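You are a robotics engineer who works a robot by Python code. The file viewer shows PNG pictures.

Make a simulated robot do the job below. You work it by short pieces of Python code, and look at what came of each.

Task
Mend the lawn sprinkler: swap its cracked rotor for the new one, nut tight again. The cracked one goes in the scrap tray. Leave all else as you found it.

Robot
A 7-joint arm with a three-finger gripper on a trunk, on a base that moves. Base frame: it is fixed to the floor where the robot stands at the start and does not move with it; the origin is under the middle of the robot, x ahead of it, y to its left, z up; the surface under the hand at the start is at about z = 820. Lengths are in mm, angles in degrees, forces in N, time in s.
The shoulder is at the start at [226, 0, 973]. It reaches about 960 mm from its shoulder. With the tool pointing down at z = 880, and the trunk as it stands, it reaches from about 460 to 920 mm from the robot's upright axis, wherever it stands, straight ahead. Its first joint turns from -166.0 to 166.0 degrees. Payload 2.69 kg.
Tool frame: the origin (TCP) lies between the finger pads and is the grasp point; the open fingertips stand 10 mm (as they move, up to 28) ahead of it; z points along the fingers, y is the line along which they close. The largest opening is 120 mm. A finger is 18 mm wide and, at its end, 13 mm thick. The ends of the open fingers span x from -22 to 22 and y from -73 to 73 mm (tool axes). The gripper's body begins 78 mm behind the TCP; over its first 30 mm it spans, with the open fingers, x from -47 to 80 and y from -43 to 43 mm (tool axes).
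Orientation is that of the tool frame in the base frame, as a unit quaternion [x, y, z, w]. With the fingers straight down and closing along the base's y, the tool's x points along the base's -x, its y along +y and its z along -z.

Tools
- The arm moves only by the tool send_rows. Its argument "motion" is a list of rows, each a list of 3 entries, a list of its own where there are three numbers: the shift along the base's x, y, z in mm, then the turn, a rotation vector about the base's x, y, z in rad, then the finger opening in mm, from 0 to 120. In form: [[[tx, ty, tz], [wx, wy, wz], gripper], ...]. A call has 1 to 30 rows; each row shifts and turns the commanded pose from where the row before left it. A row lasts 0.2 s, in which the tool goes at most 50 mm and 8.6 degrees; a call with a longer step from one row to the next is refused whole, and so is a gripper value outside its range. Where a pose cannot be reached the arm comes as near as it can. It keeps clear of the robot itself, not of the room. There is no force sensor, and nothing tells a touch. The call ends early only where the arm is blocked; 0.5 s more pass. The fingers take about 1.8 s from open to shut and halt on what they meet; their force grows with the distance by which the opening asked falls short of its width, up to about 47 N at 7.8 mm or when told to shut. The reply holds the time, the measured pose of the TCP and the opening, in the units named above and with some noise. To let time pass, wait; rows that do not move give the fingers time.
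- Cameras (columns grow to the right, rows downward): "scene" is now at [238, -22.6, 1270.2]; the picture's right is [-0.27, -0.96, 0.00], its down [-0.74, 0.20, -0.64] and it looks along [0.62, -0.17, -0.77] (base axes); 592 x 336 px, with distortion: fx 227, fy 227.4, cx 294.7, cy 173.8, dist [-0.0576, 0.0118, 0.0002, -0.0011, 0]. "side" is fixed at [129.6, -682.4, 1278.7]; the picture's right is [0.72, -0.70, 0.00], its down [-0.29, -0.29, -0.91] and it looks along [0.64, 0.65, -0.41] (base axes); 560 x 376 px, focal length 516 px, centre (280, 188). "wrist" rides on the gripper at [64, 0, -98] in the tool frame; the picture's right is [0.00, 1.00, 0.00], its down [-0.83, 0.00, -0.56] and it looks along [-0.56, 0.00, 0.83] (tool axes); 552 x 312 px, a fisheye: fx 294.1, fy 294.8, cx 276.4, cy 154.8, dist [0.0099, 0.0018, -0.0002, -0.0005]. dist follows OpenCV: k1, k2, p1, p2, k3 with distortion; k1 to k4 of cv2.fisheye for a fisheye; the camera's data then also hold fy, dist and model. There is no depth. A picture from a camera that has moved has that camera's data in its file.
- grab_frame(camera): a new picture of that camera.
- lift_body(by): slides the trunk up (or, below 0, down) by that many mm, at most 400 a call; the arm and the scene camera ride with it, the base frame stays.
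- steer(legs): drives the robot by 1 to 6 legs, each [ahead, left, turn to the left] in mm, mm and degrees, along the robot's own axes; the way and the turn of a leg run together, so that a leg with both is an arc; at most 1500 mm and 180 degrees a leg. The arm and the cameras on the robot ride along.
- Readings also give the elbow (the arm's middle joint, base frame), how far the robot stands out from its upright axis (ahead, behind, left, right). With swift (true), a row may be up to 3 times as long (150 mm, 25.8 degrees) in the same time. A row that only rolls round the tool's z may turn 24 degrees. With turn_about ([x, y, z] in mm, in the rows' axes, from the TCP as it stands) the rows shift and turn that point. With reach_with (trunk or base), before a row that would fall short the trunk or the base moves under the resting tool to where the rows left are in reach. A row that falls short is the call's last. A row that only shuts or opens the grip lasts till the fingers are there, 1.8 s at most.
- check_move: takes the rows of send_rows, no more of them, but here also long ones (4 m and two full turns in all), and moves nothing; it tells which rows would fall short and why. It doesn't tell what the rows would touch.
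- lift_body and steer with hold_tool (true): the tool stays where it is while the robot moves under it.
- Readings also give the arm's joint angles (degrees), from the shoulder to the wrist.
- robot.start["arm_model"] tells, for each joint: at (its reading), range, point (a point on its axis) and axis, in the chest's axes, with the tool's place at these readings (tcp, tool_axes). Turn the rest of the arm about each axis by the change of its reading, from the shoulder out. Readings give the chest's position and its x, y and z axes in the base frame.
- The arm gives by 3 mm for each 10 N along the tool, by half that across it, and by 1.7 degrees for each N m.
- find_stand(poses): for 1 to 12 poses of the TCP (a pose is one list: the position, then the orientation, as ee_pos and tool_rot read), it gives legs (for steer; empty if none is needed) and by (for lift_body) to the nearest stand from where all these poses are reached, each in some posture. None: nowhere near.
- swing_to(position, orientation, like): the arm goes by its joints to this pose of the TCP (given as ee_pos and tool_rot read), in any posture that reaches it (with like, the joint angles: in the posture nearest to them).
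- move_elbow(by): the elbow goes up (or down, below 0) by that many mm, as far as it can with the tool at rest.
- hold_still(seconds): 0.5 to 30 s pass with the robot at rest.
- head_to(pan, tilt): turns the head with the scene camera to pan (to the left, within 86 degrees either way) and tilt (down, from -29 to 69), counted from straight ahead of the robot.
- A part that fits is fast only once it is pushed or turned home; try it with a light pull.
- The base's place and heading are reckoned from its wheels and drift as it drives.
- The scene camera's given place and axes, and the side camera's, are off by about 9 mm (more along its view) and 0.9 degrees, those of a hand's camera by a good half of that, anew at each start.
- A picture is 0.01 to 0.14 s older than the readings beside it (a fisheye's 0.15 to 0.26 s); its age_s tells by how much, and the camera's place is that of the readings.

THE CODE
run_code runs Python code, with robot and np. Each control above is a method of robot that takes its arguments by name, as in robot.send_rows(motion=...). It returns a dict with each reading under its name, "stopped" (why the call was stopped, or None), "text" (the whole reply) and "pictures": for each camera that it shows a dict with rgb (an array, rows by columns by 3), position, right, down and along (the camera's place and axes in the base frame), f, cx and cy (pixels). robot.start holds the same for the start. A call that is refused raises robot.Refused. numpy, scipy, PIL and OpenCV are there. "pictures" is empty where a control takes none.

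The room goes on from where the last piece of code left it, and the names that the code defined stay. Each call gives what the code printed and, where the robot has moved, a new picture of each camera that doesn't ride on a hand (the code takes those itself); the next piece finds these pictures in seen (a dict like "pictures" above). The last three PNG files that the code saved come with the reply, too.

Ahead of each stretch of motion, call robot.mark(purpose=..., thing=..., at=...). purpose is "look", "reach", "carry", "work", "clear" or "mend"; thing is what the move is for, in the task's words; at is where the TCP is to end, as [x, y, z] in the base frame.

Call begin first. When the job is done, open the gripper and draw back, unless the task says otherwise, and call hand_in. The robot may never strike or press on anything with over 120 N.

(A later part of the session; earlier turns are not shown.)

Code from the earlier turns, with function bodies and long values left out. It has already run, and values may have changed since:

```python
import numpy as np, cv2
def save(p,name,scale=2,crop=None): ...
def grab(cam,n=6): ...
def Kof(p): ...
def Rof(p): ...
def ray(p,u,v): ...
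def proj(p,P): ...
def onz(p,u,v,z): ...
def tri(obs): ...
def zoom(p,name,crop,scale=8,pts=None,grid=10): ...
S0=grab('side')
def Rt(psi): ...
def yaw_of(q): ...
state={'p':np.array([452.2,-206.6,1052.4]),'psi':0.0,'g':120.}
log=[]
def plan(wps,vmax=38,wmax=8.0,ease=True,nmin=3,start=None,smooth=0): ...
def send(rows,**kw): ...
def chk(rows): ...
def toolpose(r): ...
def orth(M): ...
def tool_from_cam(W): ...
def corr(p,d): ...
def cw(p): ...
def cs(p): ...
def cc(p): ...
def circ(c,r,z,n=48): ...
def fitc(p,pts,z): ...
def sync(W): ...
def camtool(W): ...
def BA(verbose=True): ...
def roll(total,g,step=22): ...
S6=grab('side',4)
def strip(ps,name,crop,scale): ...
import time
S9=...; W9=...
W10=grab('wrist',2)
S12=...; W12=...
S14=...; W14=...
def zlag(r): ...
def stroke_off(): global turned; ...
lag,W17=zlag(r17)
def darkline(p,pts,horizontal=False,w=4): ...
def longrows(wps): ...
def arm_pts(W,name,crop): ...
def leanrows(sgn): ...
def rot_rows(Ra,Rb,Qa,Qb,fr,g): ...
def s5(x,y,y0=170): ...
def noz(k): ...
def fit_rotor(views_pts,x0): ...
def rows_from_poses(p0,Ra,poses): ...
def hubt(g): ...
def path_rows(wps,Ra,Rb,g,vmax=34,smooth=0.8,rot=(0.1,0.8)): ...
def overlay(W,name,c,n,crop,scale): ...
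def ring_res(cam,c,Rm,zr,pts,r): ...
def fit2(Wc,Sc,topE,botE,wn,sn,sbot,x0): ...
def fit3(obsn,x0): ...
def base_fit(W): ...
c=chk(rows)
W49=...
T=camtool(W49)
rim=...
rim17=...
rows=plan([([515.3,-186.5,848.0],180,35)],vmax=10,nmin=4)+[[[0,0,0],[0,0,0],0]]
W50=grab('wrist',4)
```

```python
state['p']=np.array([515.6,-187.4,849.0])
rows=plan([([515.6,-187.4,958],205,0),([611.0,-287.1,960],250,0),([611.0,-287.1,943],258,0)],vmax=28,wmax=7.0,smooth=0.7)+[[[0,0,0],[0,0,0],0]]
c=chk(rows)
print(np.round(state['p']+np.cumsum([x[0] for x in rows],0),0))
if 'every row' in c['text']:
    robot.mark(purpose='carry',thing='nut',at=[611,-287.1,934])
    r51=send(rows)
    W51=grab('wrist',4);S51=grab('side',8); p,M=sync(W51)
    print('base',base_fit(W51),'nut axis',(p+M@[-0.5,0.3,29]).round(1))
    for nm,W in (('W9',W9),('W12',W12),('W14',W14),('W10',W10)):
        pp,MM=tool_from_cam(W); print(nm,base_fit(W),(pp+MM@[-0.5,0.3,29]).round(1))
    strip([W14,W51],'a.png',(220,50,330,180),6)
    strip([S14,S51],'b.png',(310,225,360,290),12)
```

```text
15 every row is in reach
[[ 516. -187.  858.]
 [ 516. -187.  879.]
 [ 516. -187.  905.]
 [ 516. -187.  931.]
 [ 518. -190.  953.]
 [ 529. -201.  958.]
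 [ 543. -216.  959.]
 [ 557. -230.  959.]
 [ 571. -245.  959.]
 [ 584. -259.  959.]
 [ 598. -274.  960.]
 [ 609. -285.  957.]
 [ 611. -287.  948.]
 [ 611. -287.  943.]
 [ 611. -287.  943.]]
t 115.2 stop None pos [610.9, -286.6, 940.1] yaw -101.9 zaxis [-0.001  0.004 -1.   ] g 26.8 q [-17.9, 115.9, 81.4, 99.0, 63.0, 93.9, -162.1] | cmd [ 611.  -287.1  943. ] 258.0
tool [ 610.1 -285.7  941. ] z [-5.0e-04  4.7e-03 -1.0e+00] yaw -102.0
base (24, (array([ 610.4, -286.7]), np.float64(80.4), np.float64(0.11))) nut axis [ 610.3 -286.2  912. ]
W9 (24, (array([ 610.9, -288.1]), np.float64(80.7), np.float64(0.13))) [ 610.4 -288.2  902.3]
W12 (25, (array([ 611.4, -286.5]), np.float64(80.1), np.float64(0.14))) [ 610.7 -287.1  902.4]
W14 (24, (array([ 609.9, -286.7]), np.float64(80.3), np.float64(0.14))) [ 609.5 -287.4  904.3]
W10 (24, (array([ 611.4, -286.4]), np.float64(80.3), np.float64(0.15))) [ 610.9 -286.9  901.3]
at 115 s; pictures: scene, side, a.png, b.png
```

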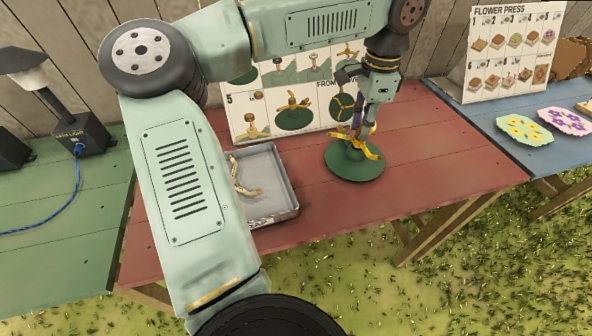

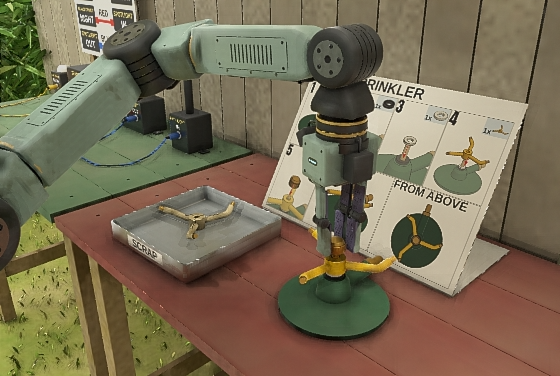

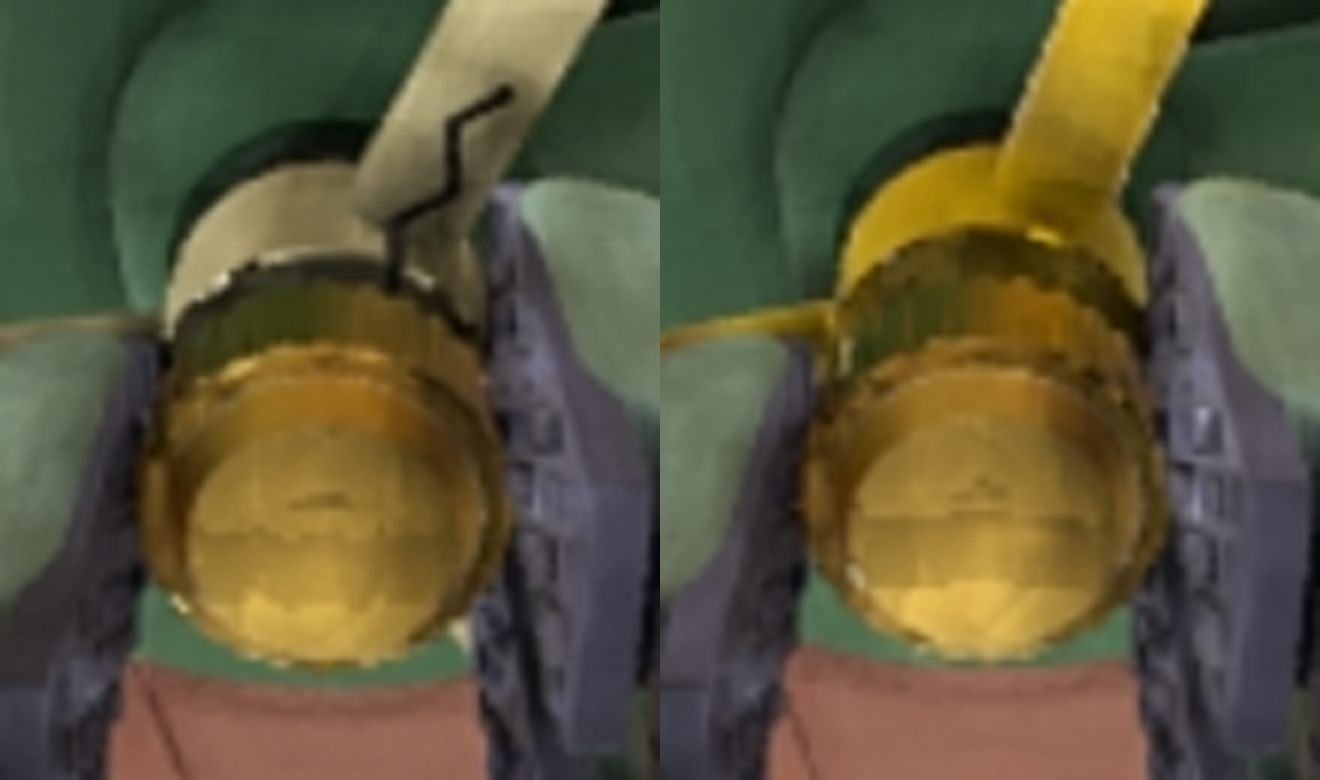

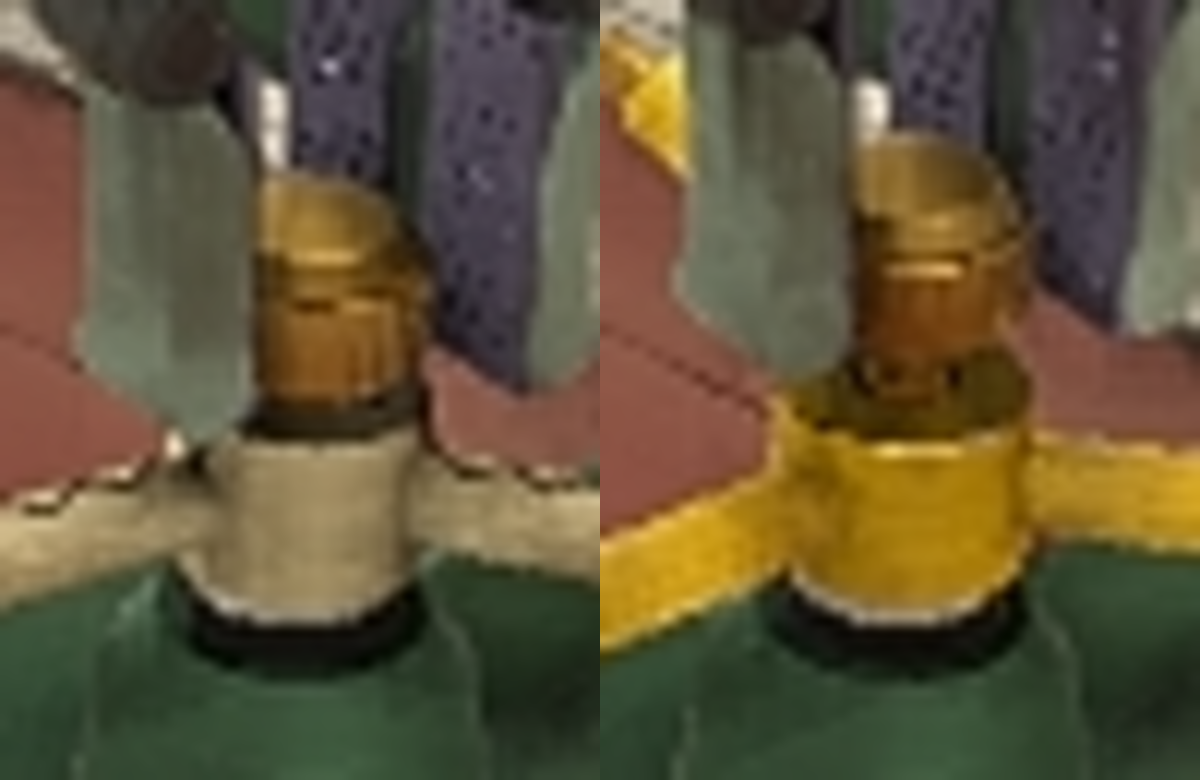

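```python
state['p']=np.array([610.9,-286.4,940.7])
r52=send([[[-0.2,-0.9,-2.5],[0,0,0],0],[[0,0,-3.5],[0,0,0],0],[[0,0,-2.7],[0,0,0],0],[[0,0,0],[0,0,0],0]])
W52=grab('wrist',3);S52=grab('side',8); p,M=sync(W52)
print('base',base_fit(W52),'nut axis',(p+M@[-0.5,0.3,29]).round(1))
strip([W14,W52],'a.png',(220,50,330,180),6)
strip([S14,S52],'b.png',(310,225,360,290),12)
```

```text
t 116.1 stop None pos [610.4, -286.9, 935.3] yaw -102.2 zaxis [ 0.  0. -1.] g 26.8 q [-17.8, 115.6, 81.8, 99.5, 63.4, 93.4, -162.2] | cmd [ 610.7 -287.3  932. ] 258.0
tool [ 610.6 -287.3  936. ] z [ 6.0e-04  3.6e-03 -1.0e+00] yaw -102.0
base (25, (array([ 611.4, -287.5]), np.float64(80.4), np.float64(0.13))) nut axis [ 610.9 -287.7  907. ]
at 116 s; pictures: scene, side, a.png, b.png
```

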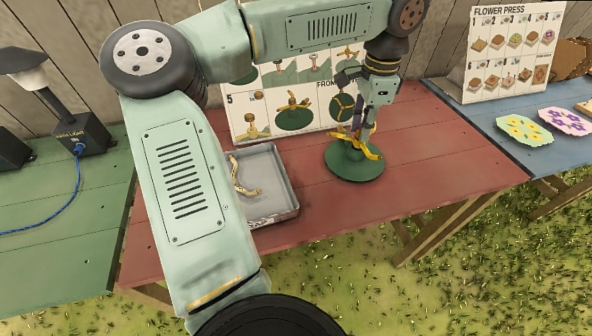

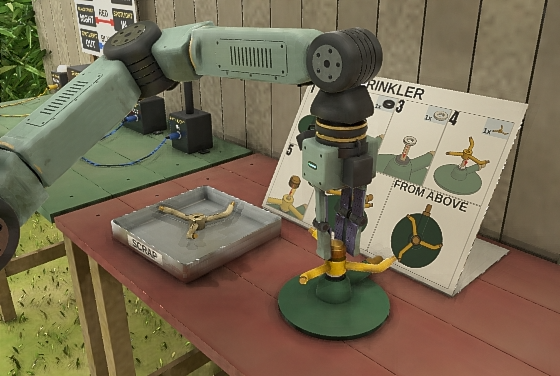

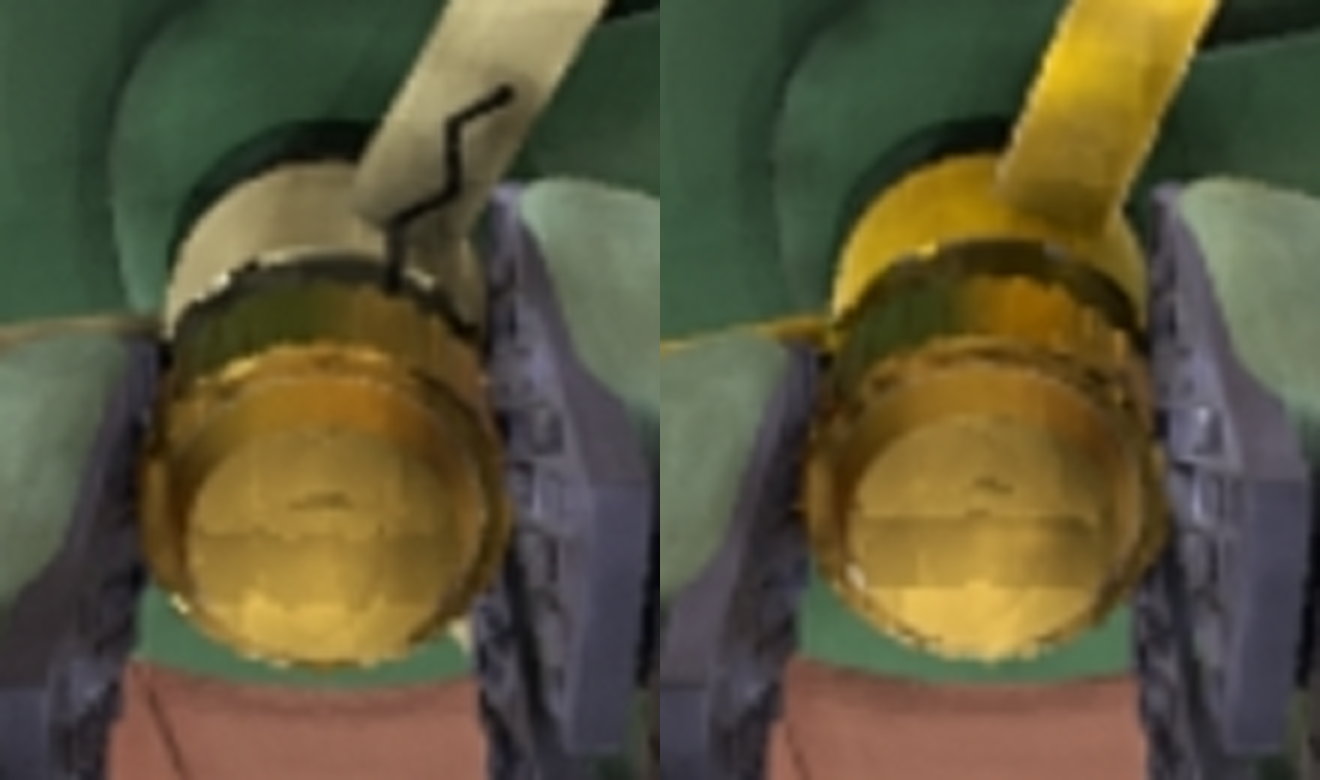

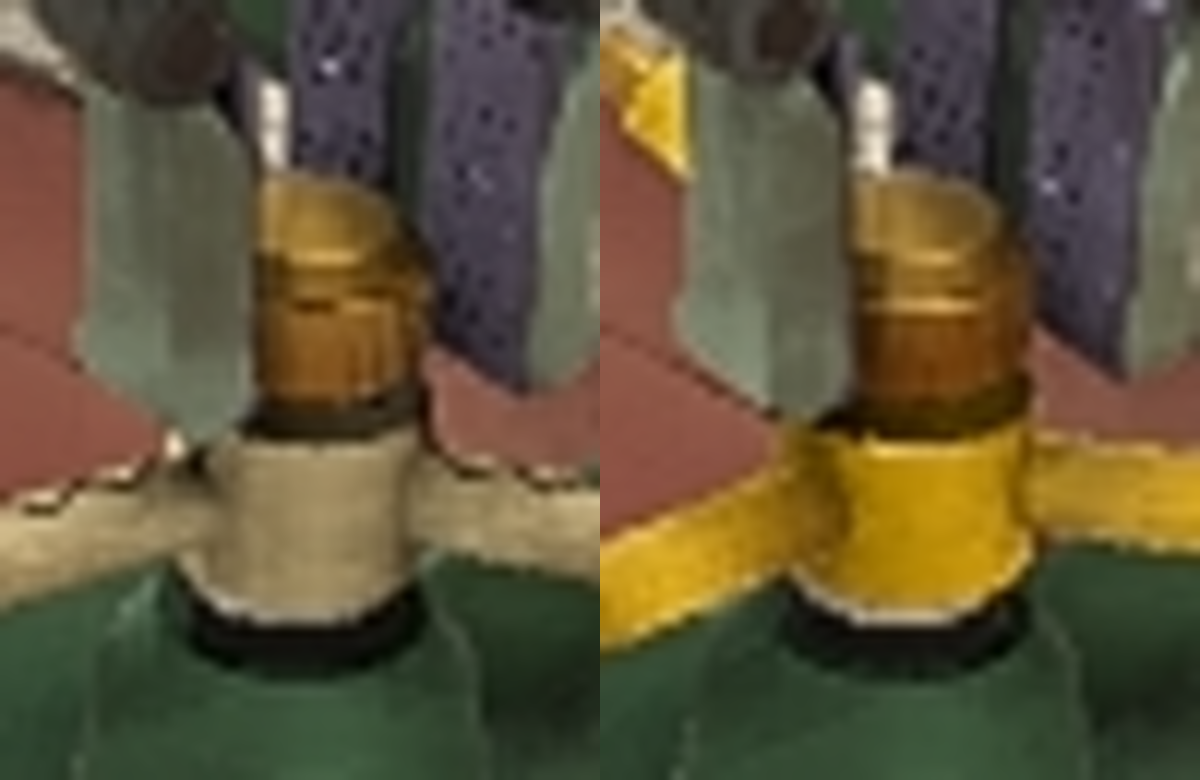

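```python
robot.mark(purpose='work',thing='nut',at=[611,-287,930])
rows=roll(-328,0)
print(len(rows)); print(chk(rows))
```

```text
16
16 every row is in reach
{'stopped': None, 'text': 'every row is in reach', 'every row is in reach': '', 'pictures': {}}
at 116 s; pictures: scene, side
```

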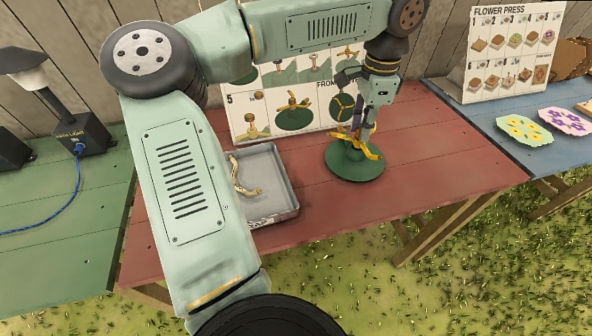

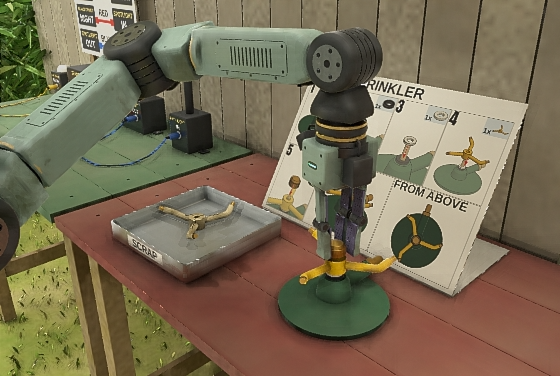

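```python
r=send(rows); turned=328
lag,W53=zlag(r); S53=grab('side',6)
strip([S0,S12,S14,S52,S53],'a.png',(310,215,365,290),5)
save(W53,'b.png') if 'save' in globals() else None
sync(W53)
```

```text
t 119.8 stop None pos [610.5, -288.3, 933.8] yaw -70.0 zaxis [-0.001 -0.002 -1.   ] g 26.8 q [-14.8, 102.9, 71.5, 99.5, 73.7, 105.4, 160.9] | cmd [ 610.7 -287.3  932. ] -70.0
turned 328 z 934.4 lag -2.4
tool [ 610.5 -287.8  935. ] z [-3.0e-04 -2.1e-03 -1.0e+00] yaw -70.1
at 120 s; pictures: scene, side, a.png, b.png
```

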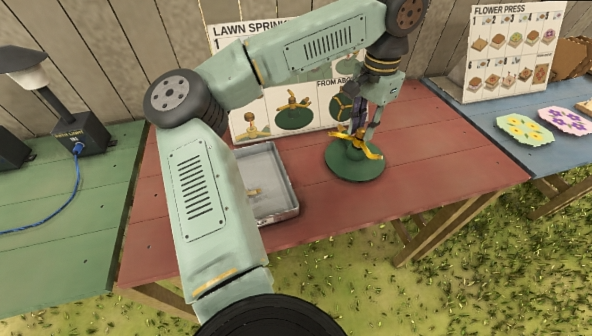

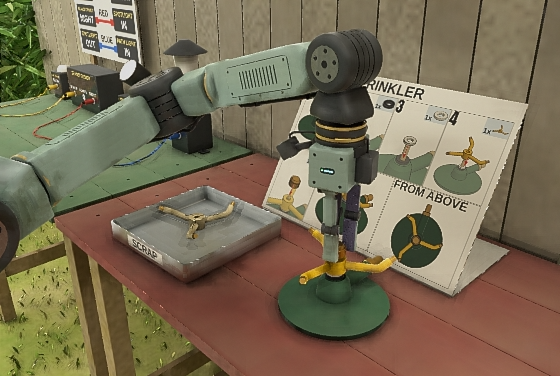

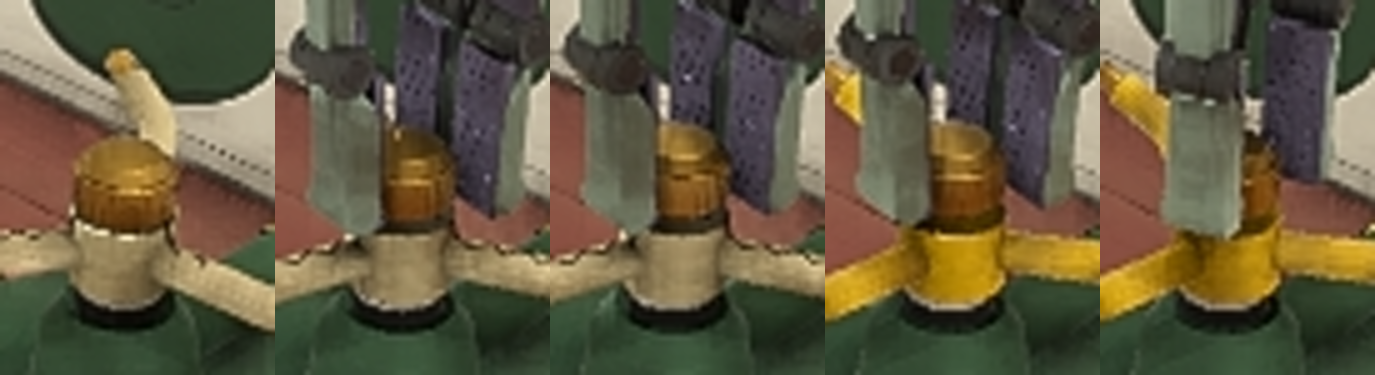

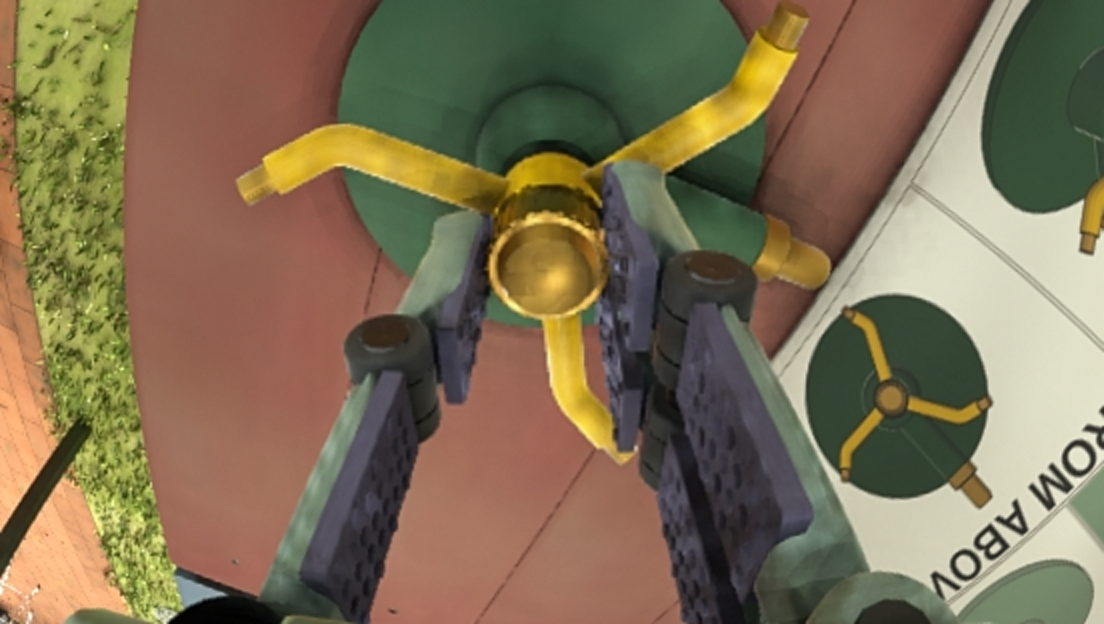

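```python
r=send([[[0,0,0],[0,0,0],38]])
W54=grab('wrist',1); time.sleep(0.25); W54=grab('wrist',2); S54=grab('side',4)
save(W54,'b.png'); strip([S12,S52,S53,S54],'a.png',(310,215,365,290),6)
```

```text
t 120.3 stop None pos [610.3, -288.3, 929.5] yaw -70.4 zaxis [-0.001 -0.002 -1.   ] g 38.1 q [-14.9, 102.6, 71.7, 99.8, 73.9, 105.3, 161.1] | cmd [ 610.7 -287.3  932. ] -70.0
at 120 s; pictures: scene, side, b.png, a.png
```

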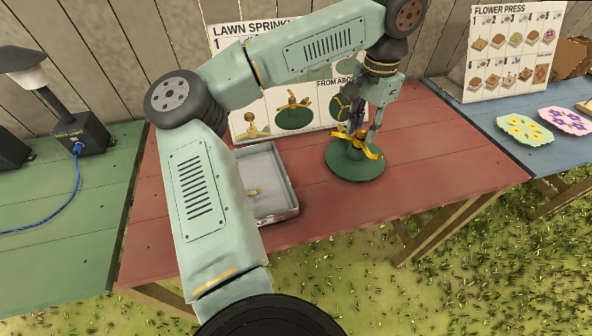

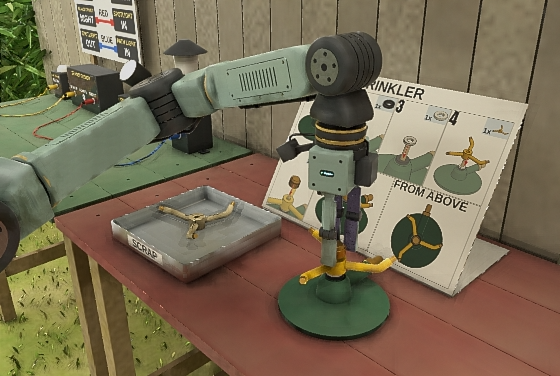

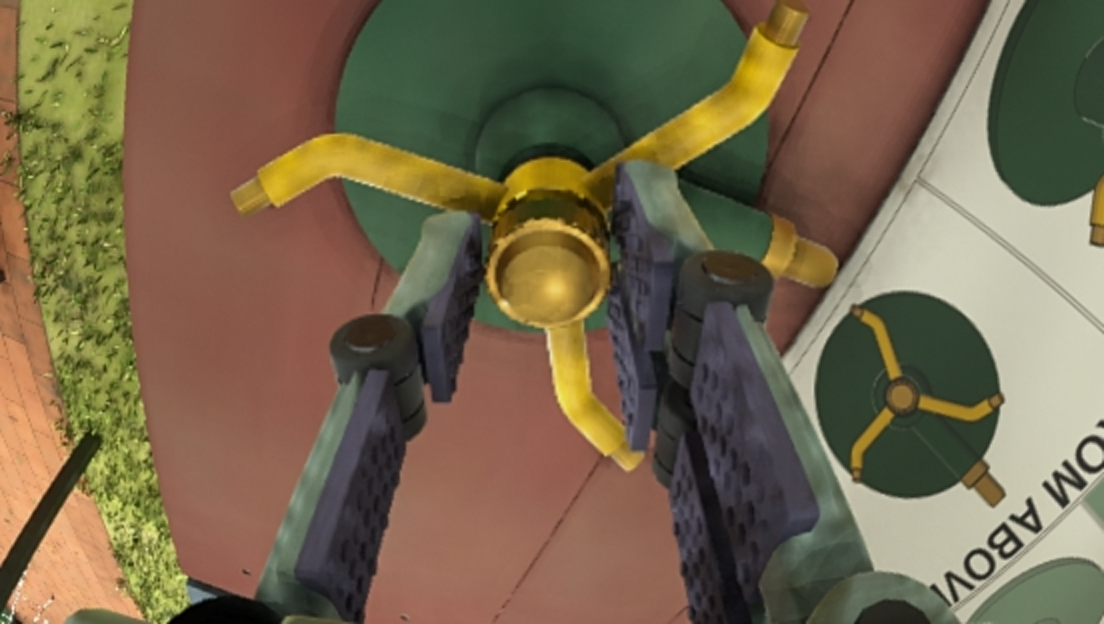

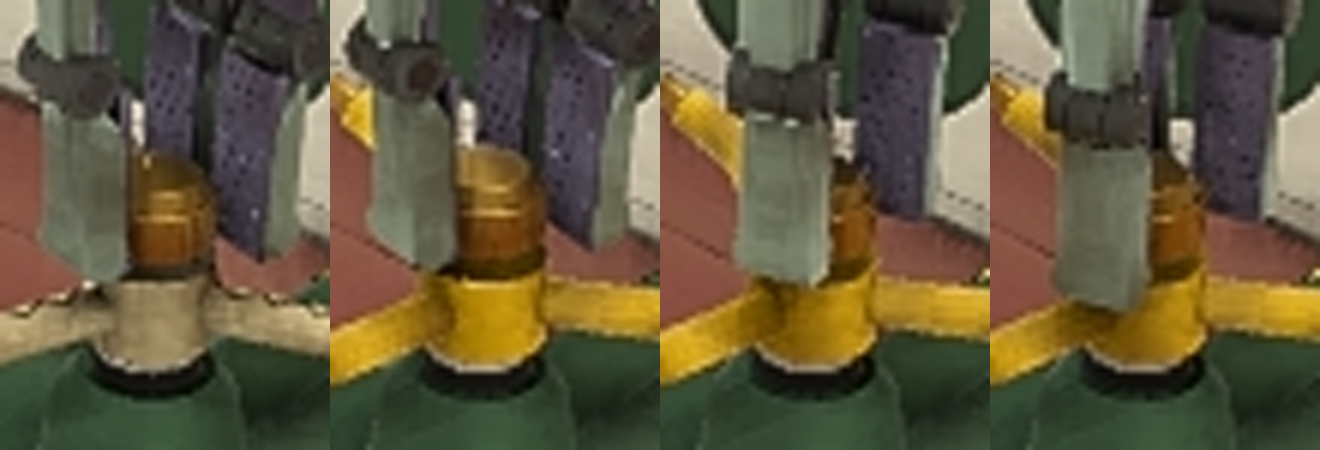

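```python
sync(W54)
rows=roll(330,38,23.6); rows[-1][2]=33
r=send(rows)
time.sleep(0.25); W55=grab('wrist',2); S55=grab('side',6); sync(W55)
save(W55,'b.png'); strip([S0,S12,S14,S52,S55],'a.png',(310,215,365,290),5)
```

```text
tool [ 610.2 -288.3  932.4] z [ 0.    -0.001 -1.   ] yaw -70.1
t 123.9 stop None pos [610.3, -287.4, 932.2] yaw -100.3 zaxis [ 0.003 -0.    -1.   ] g 33.2 q [-17.9, 114.9, 81.2, 99.9, 64.0, 93.7, -164.6] | cmd [ 610.7 -287.3  932. ] 260.0
tool [ 608.2 -286.9  932.9] z [ 0.0023  0.0015 -1.    ] yaw -100.1
at 124 s; pictures: scene, side, b.png, a.png
```

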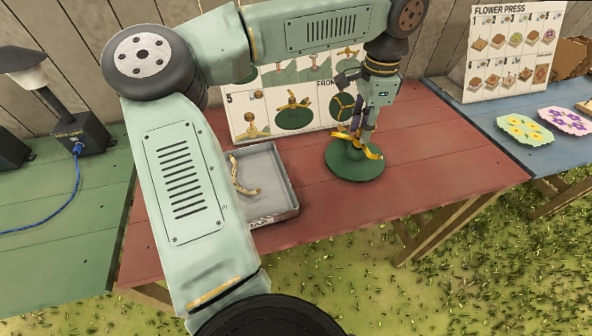

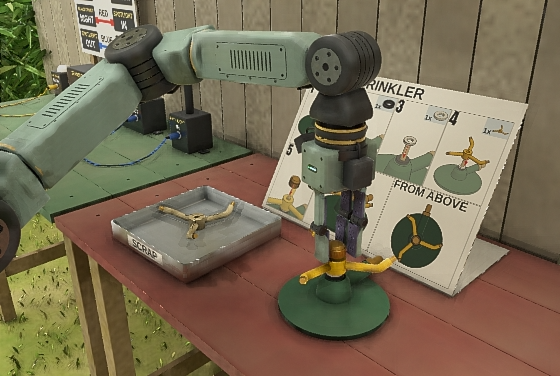

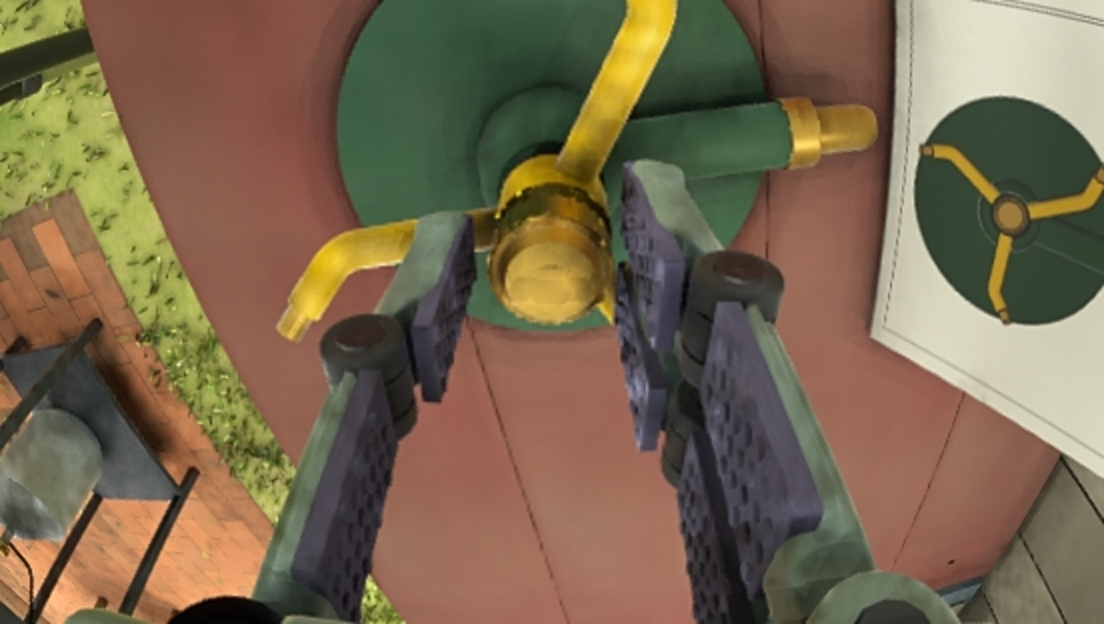

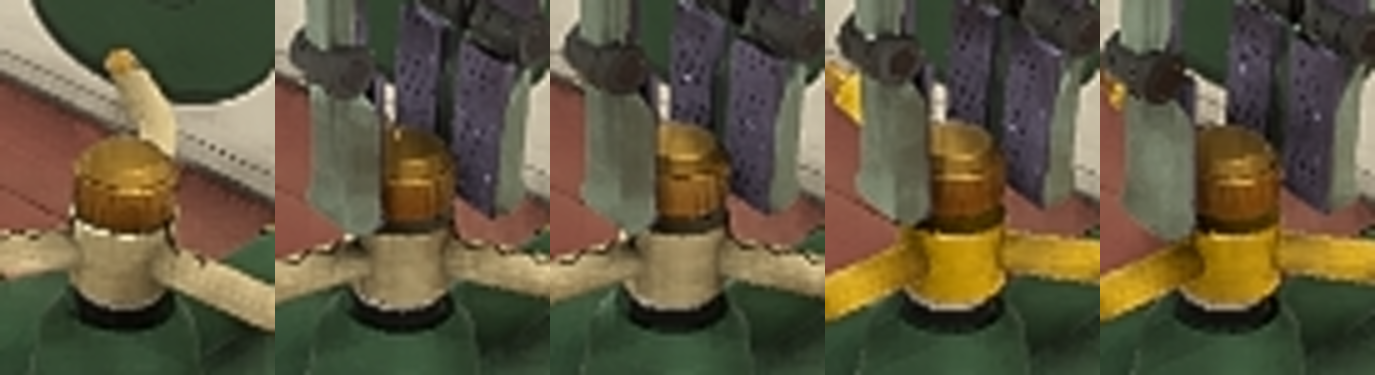

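```python
def stroke(total=330,dz=-1.1):
    rows=[[[0.,0.,0.],[0.,0.,0.],0]]
    rows+=[[[0.,0.,dz],[0.,0.,float(np.radians(-8))],0]]
    rest=total-8; n=int(np.ceil(rest/22+0.5)); w=np.ones(n); w[-1]=0.5
    rows+=[[[0.,0.,0.],[0.,0.,float(np.radians(-rest*x/w.sum()))],0] for x in w]
    return rows
def windback(total=330):
    rows=[[[0.,0.,0.],[0.,0.,0.],38]]+roll(total,38,23.6); rows[-1][2]=33
    return rows
rows=stroke(); print(len(rows),[round(np.degrees(x[1][2]),1) for x in rows])
r=send(rows); turned+=330
lag,W56=zlag(r); S56=grab('side',6)
strip([S53,S56],'a.png',(310,215,365,290),6); save(W56,'b.png')
```

```text
18 [np.float64(0.0), np.float64(-8.0), np.float64(-20.8), np.float64(-20.8), np.float64(-20.8), np.float64(-20.8), np.float64(-20.8), np.float64(-20.8), np.float64(-20.8), np.float64(-20.8), np.float64(-20.8), np.float64(-20.8), np.float64(-20.8), np.float64(-20.8), np.float64(-20.8), np.float64(-20.8), np.float64(-20.8), np.float64(-10.4)]
t 128.5 stop None pos [611.0, -287.7, 929.8] yaw -70.0 zaxis [ 0.001  0.002 -1.   ] g 26.7 q [-15.4, 104.6, 73.6, 99.9, 72.4, 103.2, 161.4] | cmd [ 610.7 -287.3  930.9] -70.0
turned 658 z 930.5 lag 0.4
at 129 s; pictures: scene, side, a.png, b.png
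```

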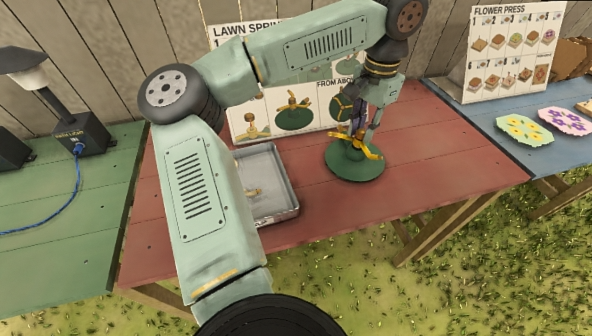

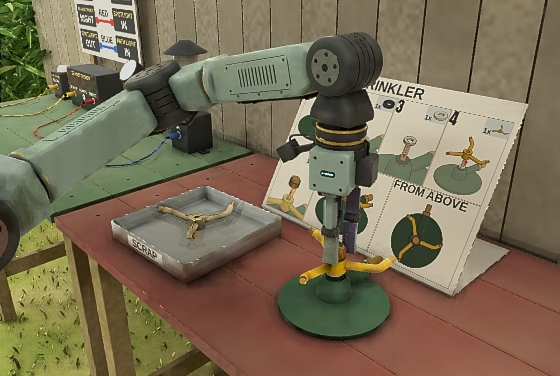

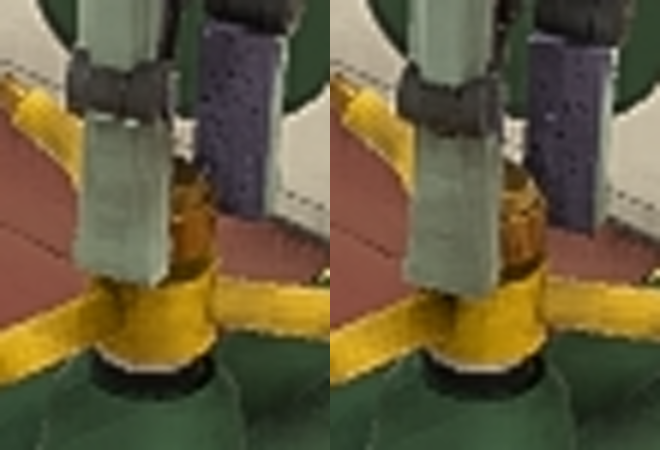

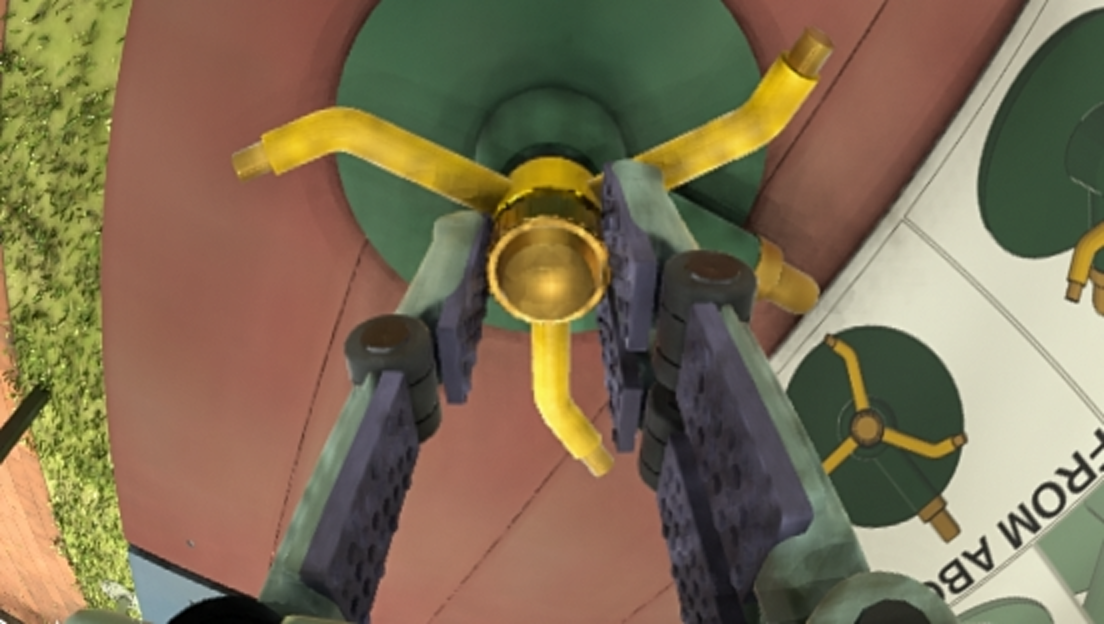

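```python
r=send(windback())
S57=grab('side',6); W57=grab('wrist',1)
r=send(stroke()); turned+=330
lag,W58=zlag(r); S58=grab('side',6)
strip([S0,S6,S9,S12,S55,S57],'a.png',(315,225,360,285),5); save(W58,'b.png')
```

```text
t 132.8 stop None pos [610.2, -287.1, 930.8] yaw -100.0 zaxis [ 0.002  0.004 -1.   ] g 33.0 q [-17.8, 116.0, 82.6, 99.7, 63.3, 92.5, -164.1] | cmd [ 610.7 -287.3  930.9] 260.0
t 137.5 stop None pos [610.3, -288.1, 929.6] yaw -70.4 zaxis [ 0.    -0.003 -1.   ] g 27.1 q [-14.9, 102.5, 72.0, 100.1, 74.1, 104.9, 161.0] | cmd [ 610.7 -287.3  929.8] -70.0
turned 988 z 929.5 lag 0.3
at 137 s; pictures: scene, side, a.png, b.png
```

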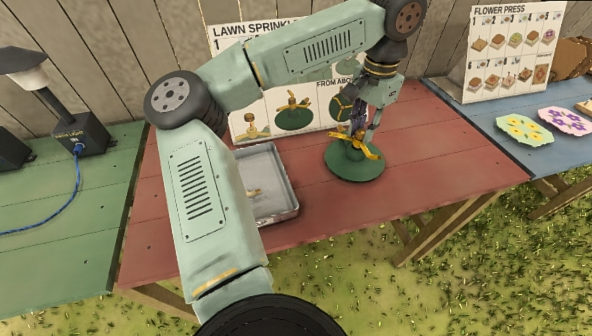

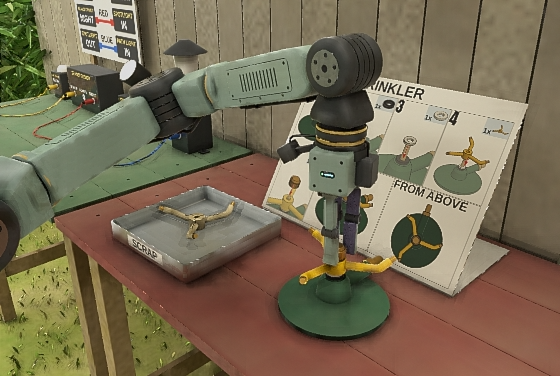

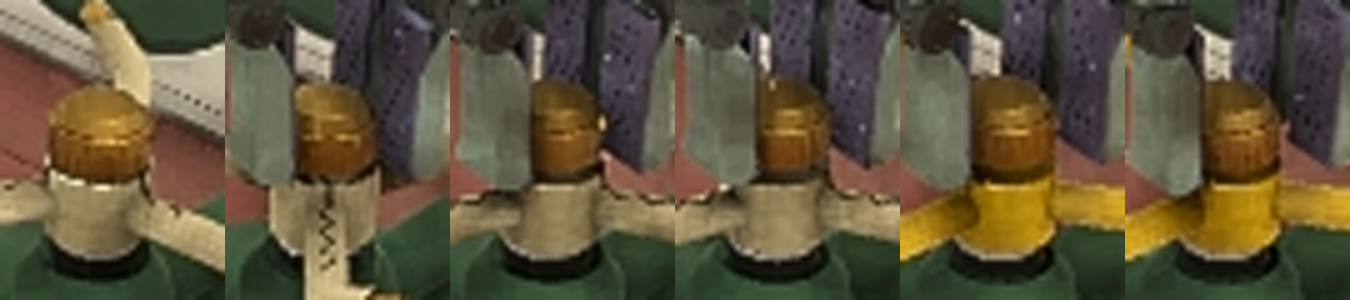

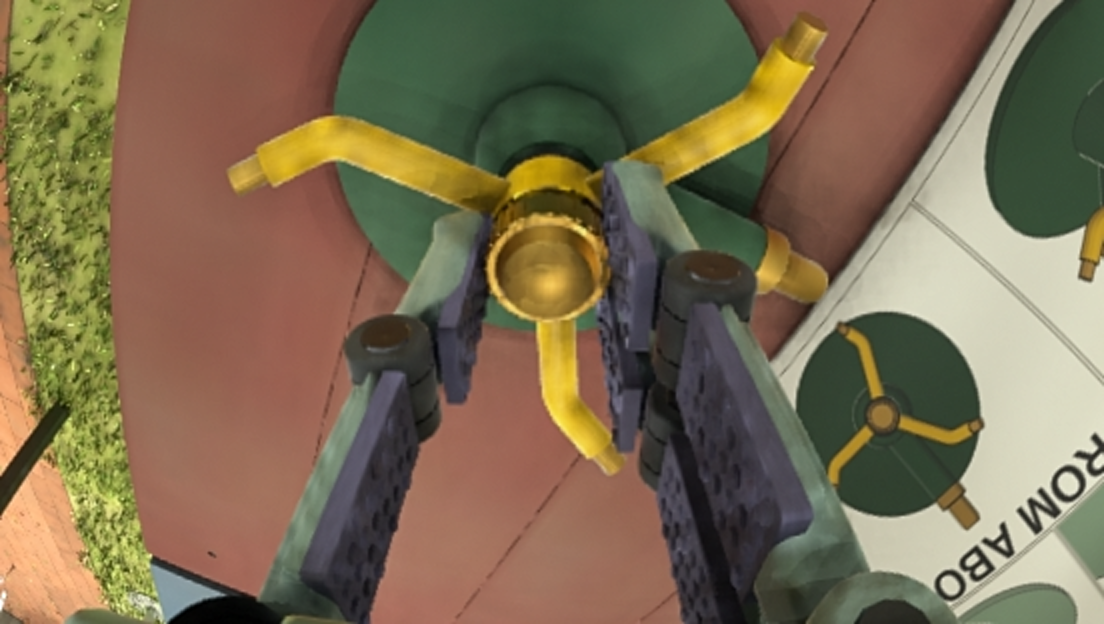

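```python
r=send(windback())
S59=grab('side',8); W59=grab('wrist',1)
r=send(stroke()); turned+=330
lag,W60=zlag(r); S60=grab('side',6); sync(W60)
strip([S0,S6,S9,S55,S57,S59],'a.png',(315,225,360,285),5); save(W60,'b.png')
```

```text
t 141.5 stop None pos [609.1, -288.5, 930.2] yaw -100.0 zaxis [ 0.005  0.004 -1.   ] g 32.7 q [-17.7, 114.6, 81.4, 99.9, 64.4, 93.8, -164.9] | cmd [ 610.7 -287.3  929.8] 260.0
t 146.1 stop None pos [611.5, -287.8, 929.6] yaw -69.8 zaxis [ 0.002 -0.001 -1.   ] g 26.9 q [-15.5, 104.7, 73.7, 100.0, 72.4, 102.9, 161.2] | cmd [ 610.7 -287.3  928.7] -70.0
turned 1318 z 930.1 lag -1.4
tool [ 609.2 -287.7  930.7] z [ 0.0013 -0.0012 -1.    ] yaw -69.9
at 146 s; pictures: scene, side, a.png, b.png
```

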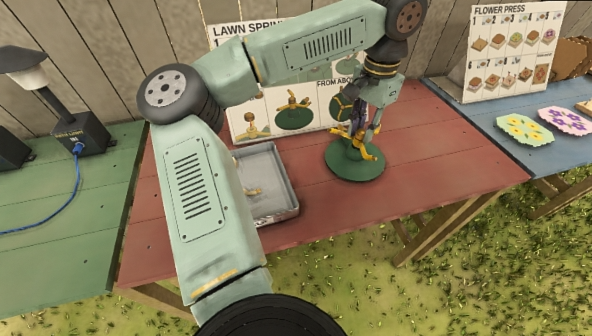

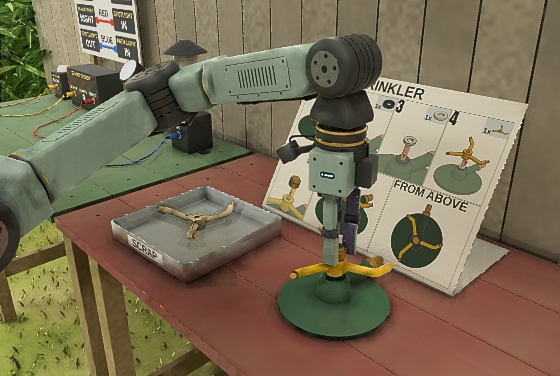

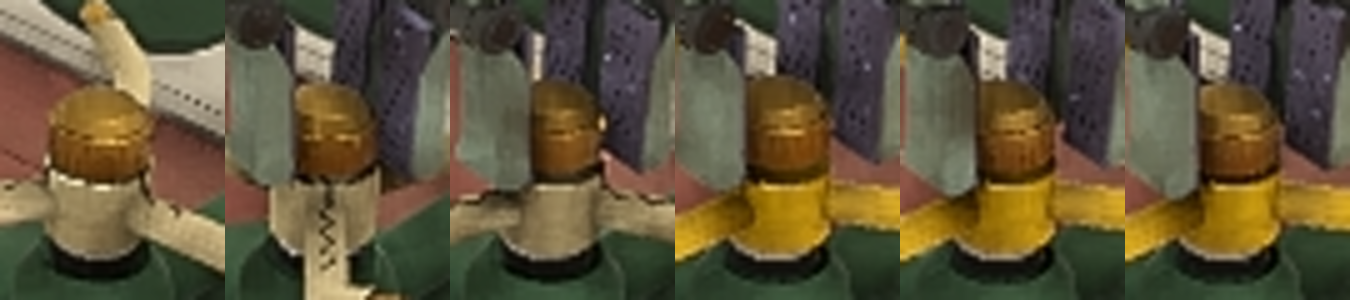

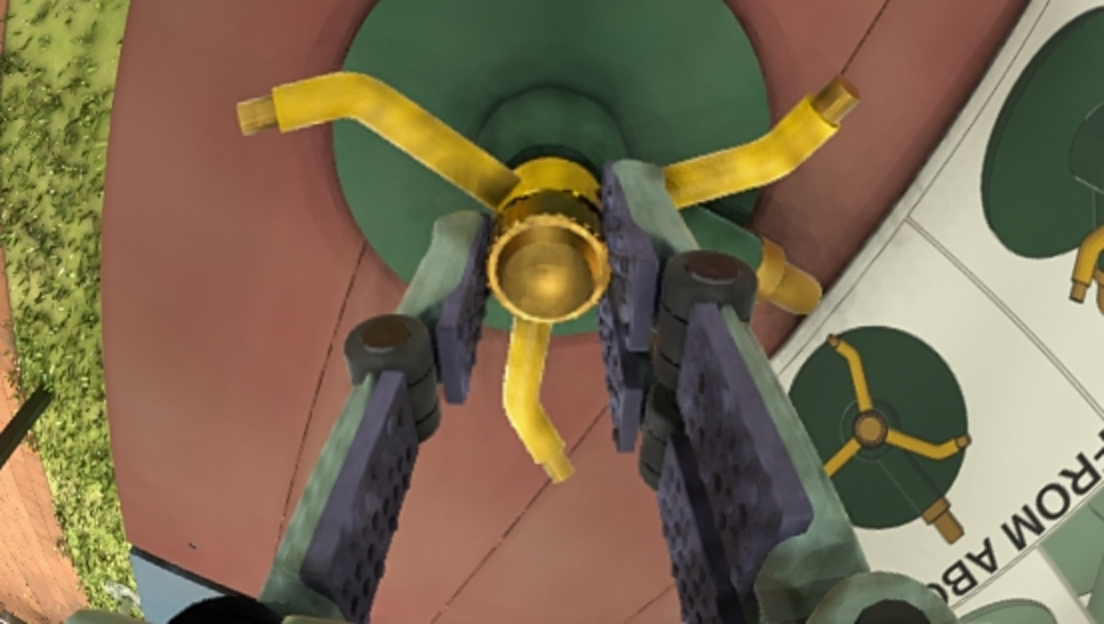

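```python
r=send(windback())
time.sleep(0.25); S61=grab('side',10); W61=grab('wrist',2); sync(W61)
strip([S0,S6,S9,S57,S59,S61],'a.png',(315,225,360,285),5); save(W61,'b.png')
for i,x in enumerate(log[:14]):
    print(i,x['time_s'],x['ee_pos'],round(yaw_of(x['tool_rot']),1),x['gripper_width'])
```

```text
t 150.4 stop None pos [611.1, -287.9, 929.7] yaw -100.0 zaxis [ 0.     0.003 -1.   ] g 32.9 q [-17.9, 116.0, 82.4, 99.9, 63.2, 92.5, -164.4] | cmd [ 610.7 -287.3  928.7] 260.0
tool [ 610.8 -287.3  930.8] z [ 0.0016  0.003  -1.    ] yaw -99.9
0 2.9 [615.6, -289.5, 967.9] -76.2 45.7
1 4.2 [612.1, -288.2, 930.5] -76.1 40.6
2 5.7 [611.3, -286.6, 928.2] -76.1 27.0
3 7.0 [611.2, -286.8, 928.7] -52.6 27.0
4 10.4 [610.6, -286.7, 929.0] -110.2 27.0
5 10.9 [610.6, -286.8, 929.0] -110.1 27.0
6 14.9 [609.4, -286.5, 928.0] -70.2 37.3
7 18.1 [611.2, -287.4, 929.9] 90.2 26.7
8 20.3 [610.8, -287.2, 929.8] -100.1 26.7
9 20.9 [610.8, -287.2, 929.8] -100.1 26.7
10 27.6 [611.3, -287.1, 930.3] 40.0 26.7
11 30.1 [611.4, -286.4, 932.3] -100.0 26.7
12 37.0 [611.8, -287.0, 931.7] 60.0 26.7
13 39.5 [610.6, -287.2, 932.3] -100.2 26.7
at 150 s; pictures: scene, side, a.png, b.png
```

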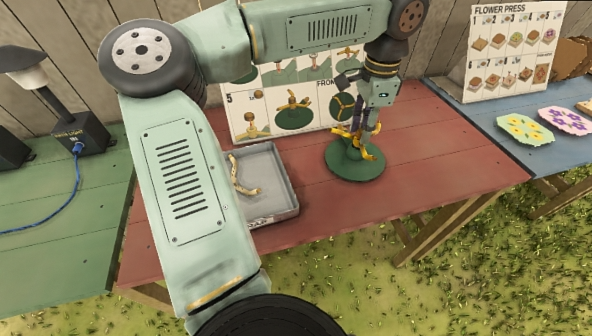

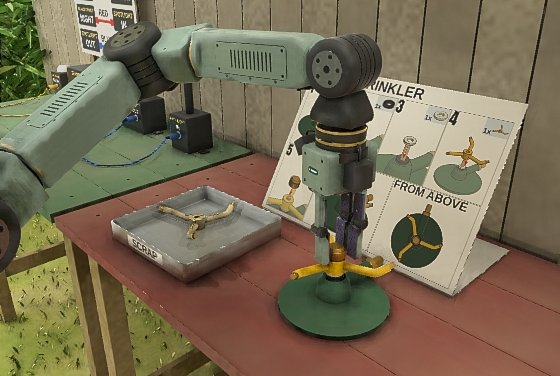

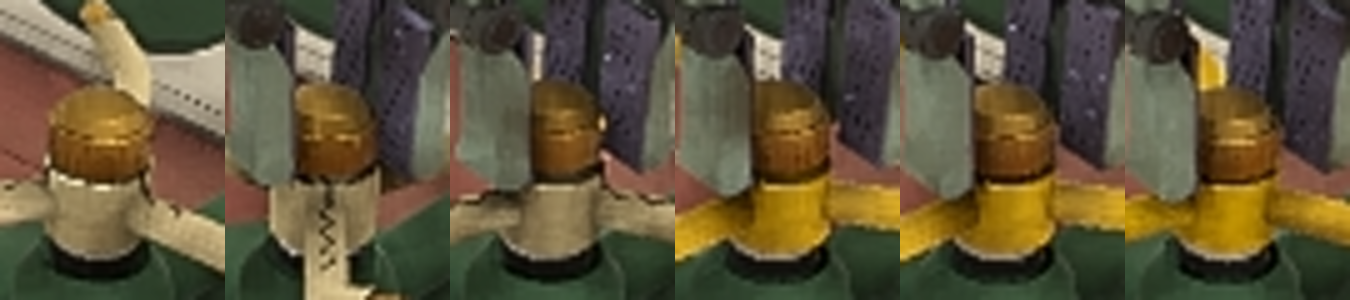

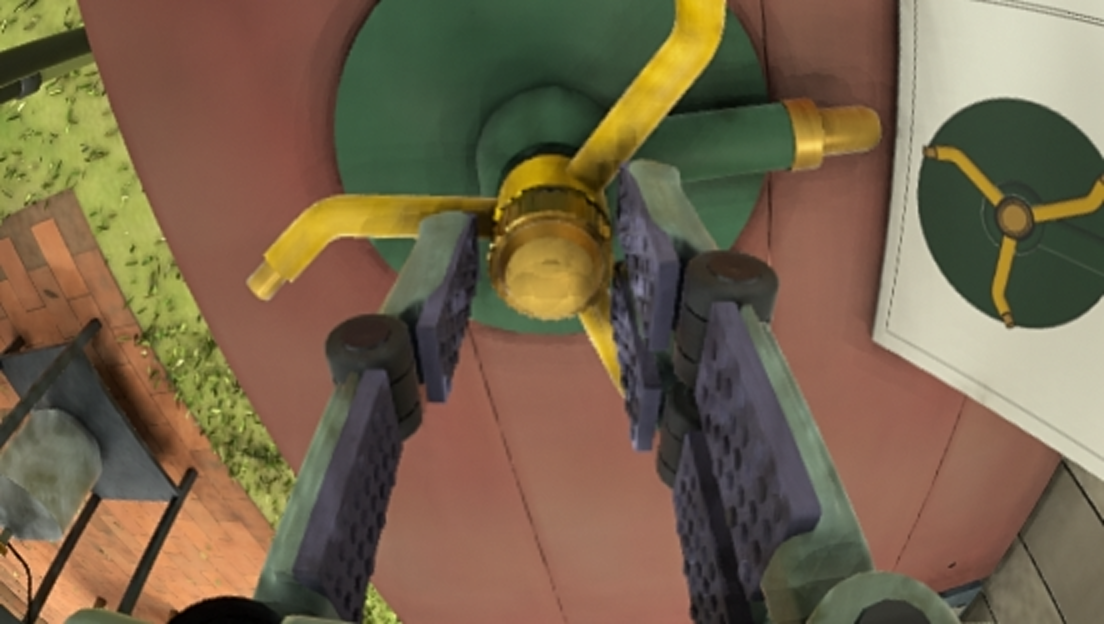

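```python
def snug(deg,first=False):
    global turned
    rows=([[[0.,0.,0.],[0.,0.,0.],0]] if first else [])
    n=int(np.ceil(deg/16)); rows+=[[[0.,0.,0.],[0.,0.,float(np.radians(-deg/n))],0]]*n
    r=send(rows); turned+=deg
    time.sleep(0.3); W=grab('wrist',3); S=grab('side',4)
    p,M=tool_from_cam(W); yw=np.degrees(np.arctan2(-M[1,0],-M[0,0]))
    d=lambda a:(a-state['psi']+180)%360-180
    print('turned',turned,'yaw lag',round(d(yaw_of(r['tool_rot'])),2),round(d(yw),2),'z',round(p[2],1))
    return W,S
W62,S62=snug(45,True)
strip([S61,S62],'a.png',(270,220,410,345),5); save(W62,'b.png')
```

```text
t 152.3 stop None pos [611.1, -287.4, 929.5] yaw -145.0 zaxis [ 0.002  0.001 -1.   ] g 27.2 q [-17.0, 109.9, 77.8, 100.2, 68.2, 97.7, -122.0] | cmd [ 610.7 -287.3  928.7] 215.0
turned 1363 yaw lag 0.02 0.08 z 929.4
at 152 s; pictures: scene, side, a.png, b.png
```

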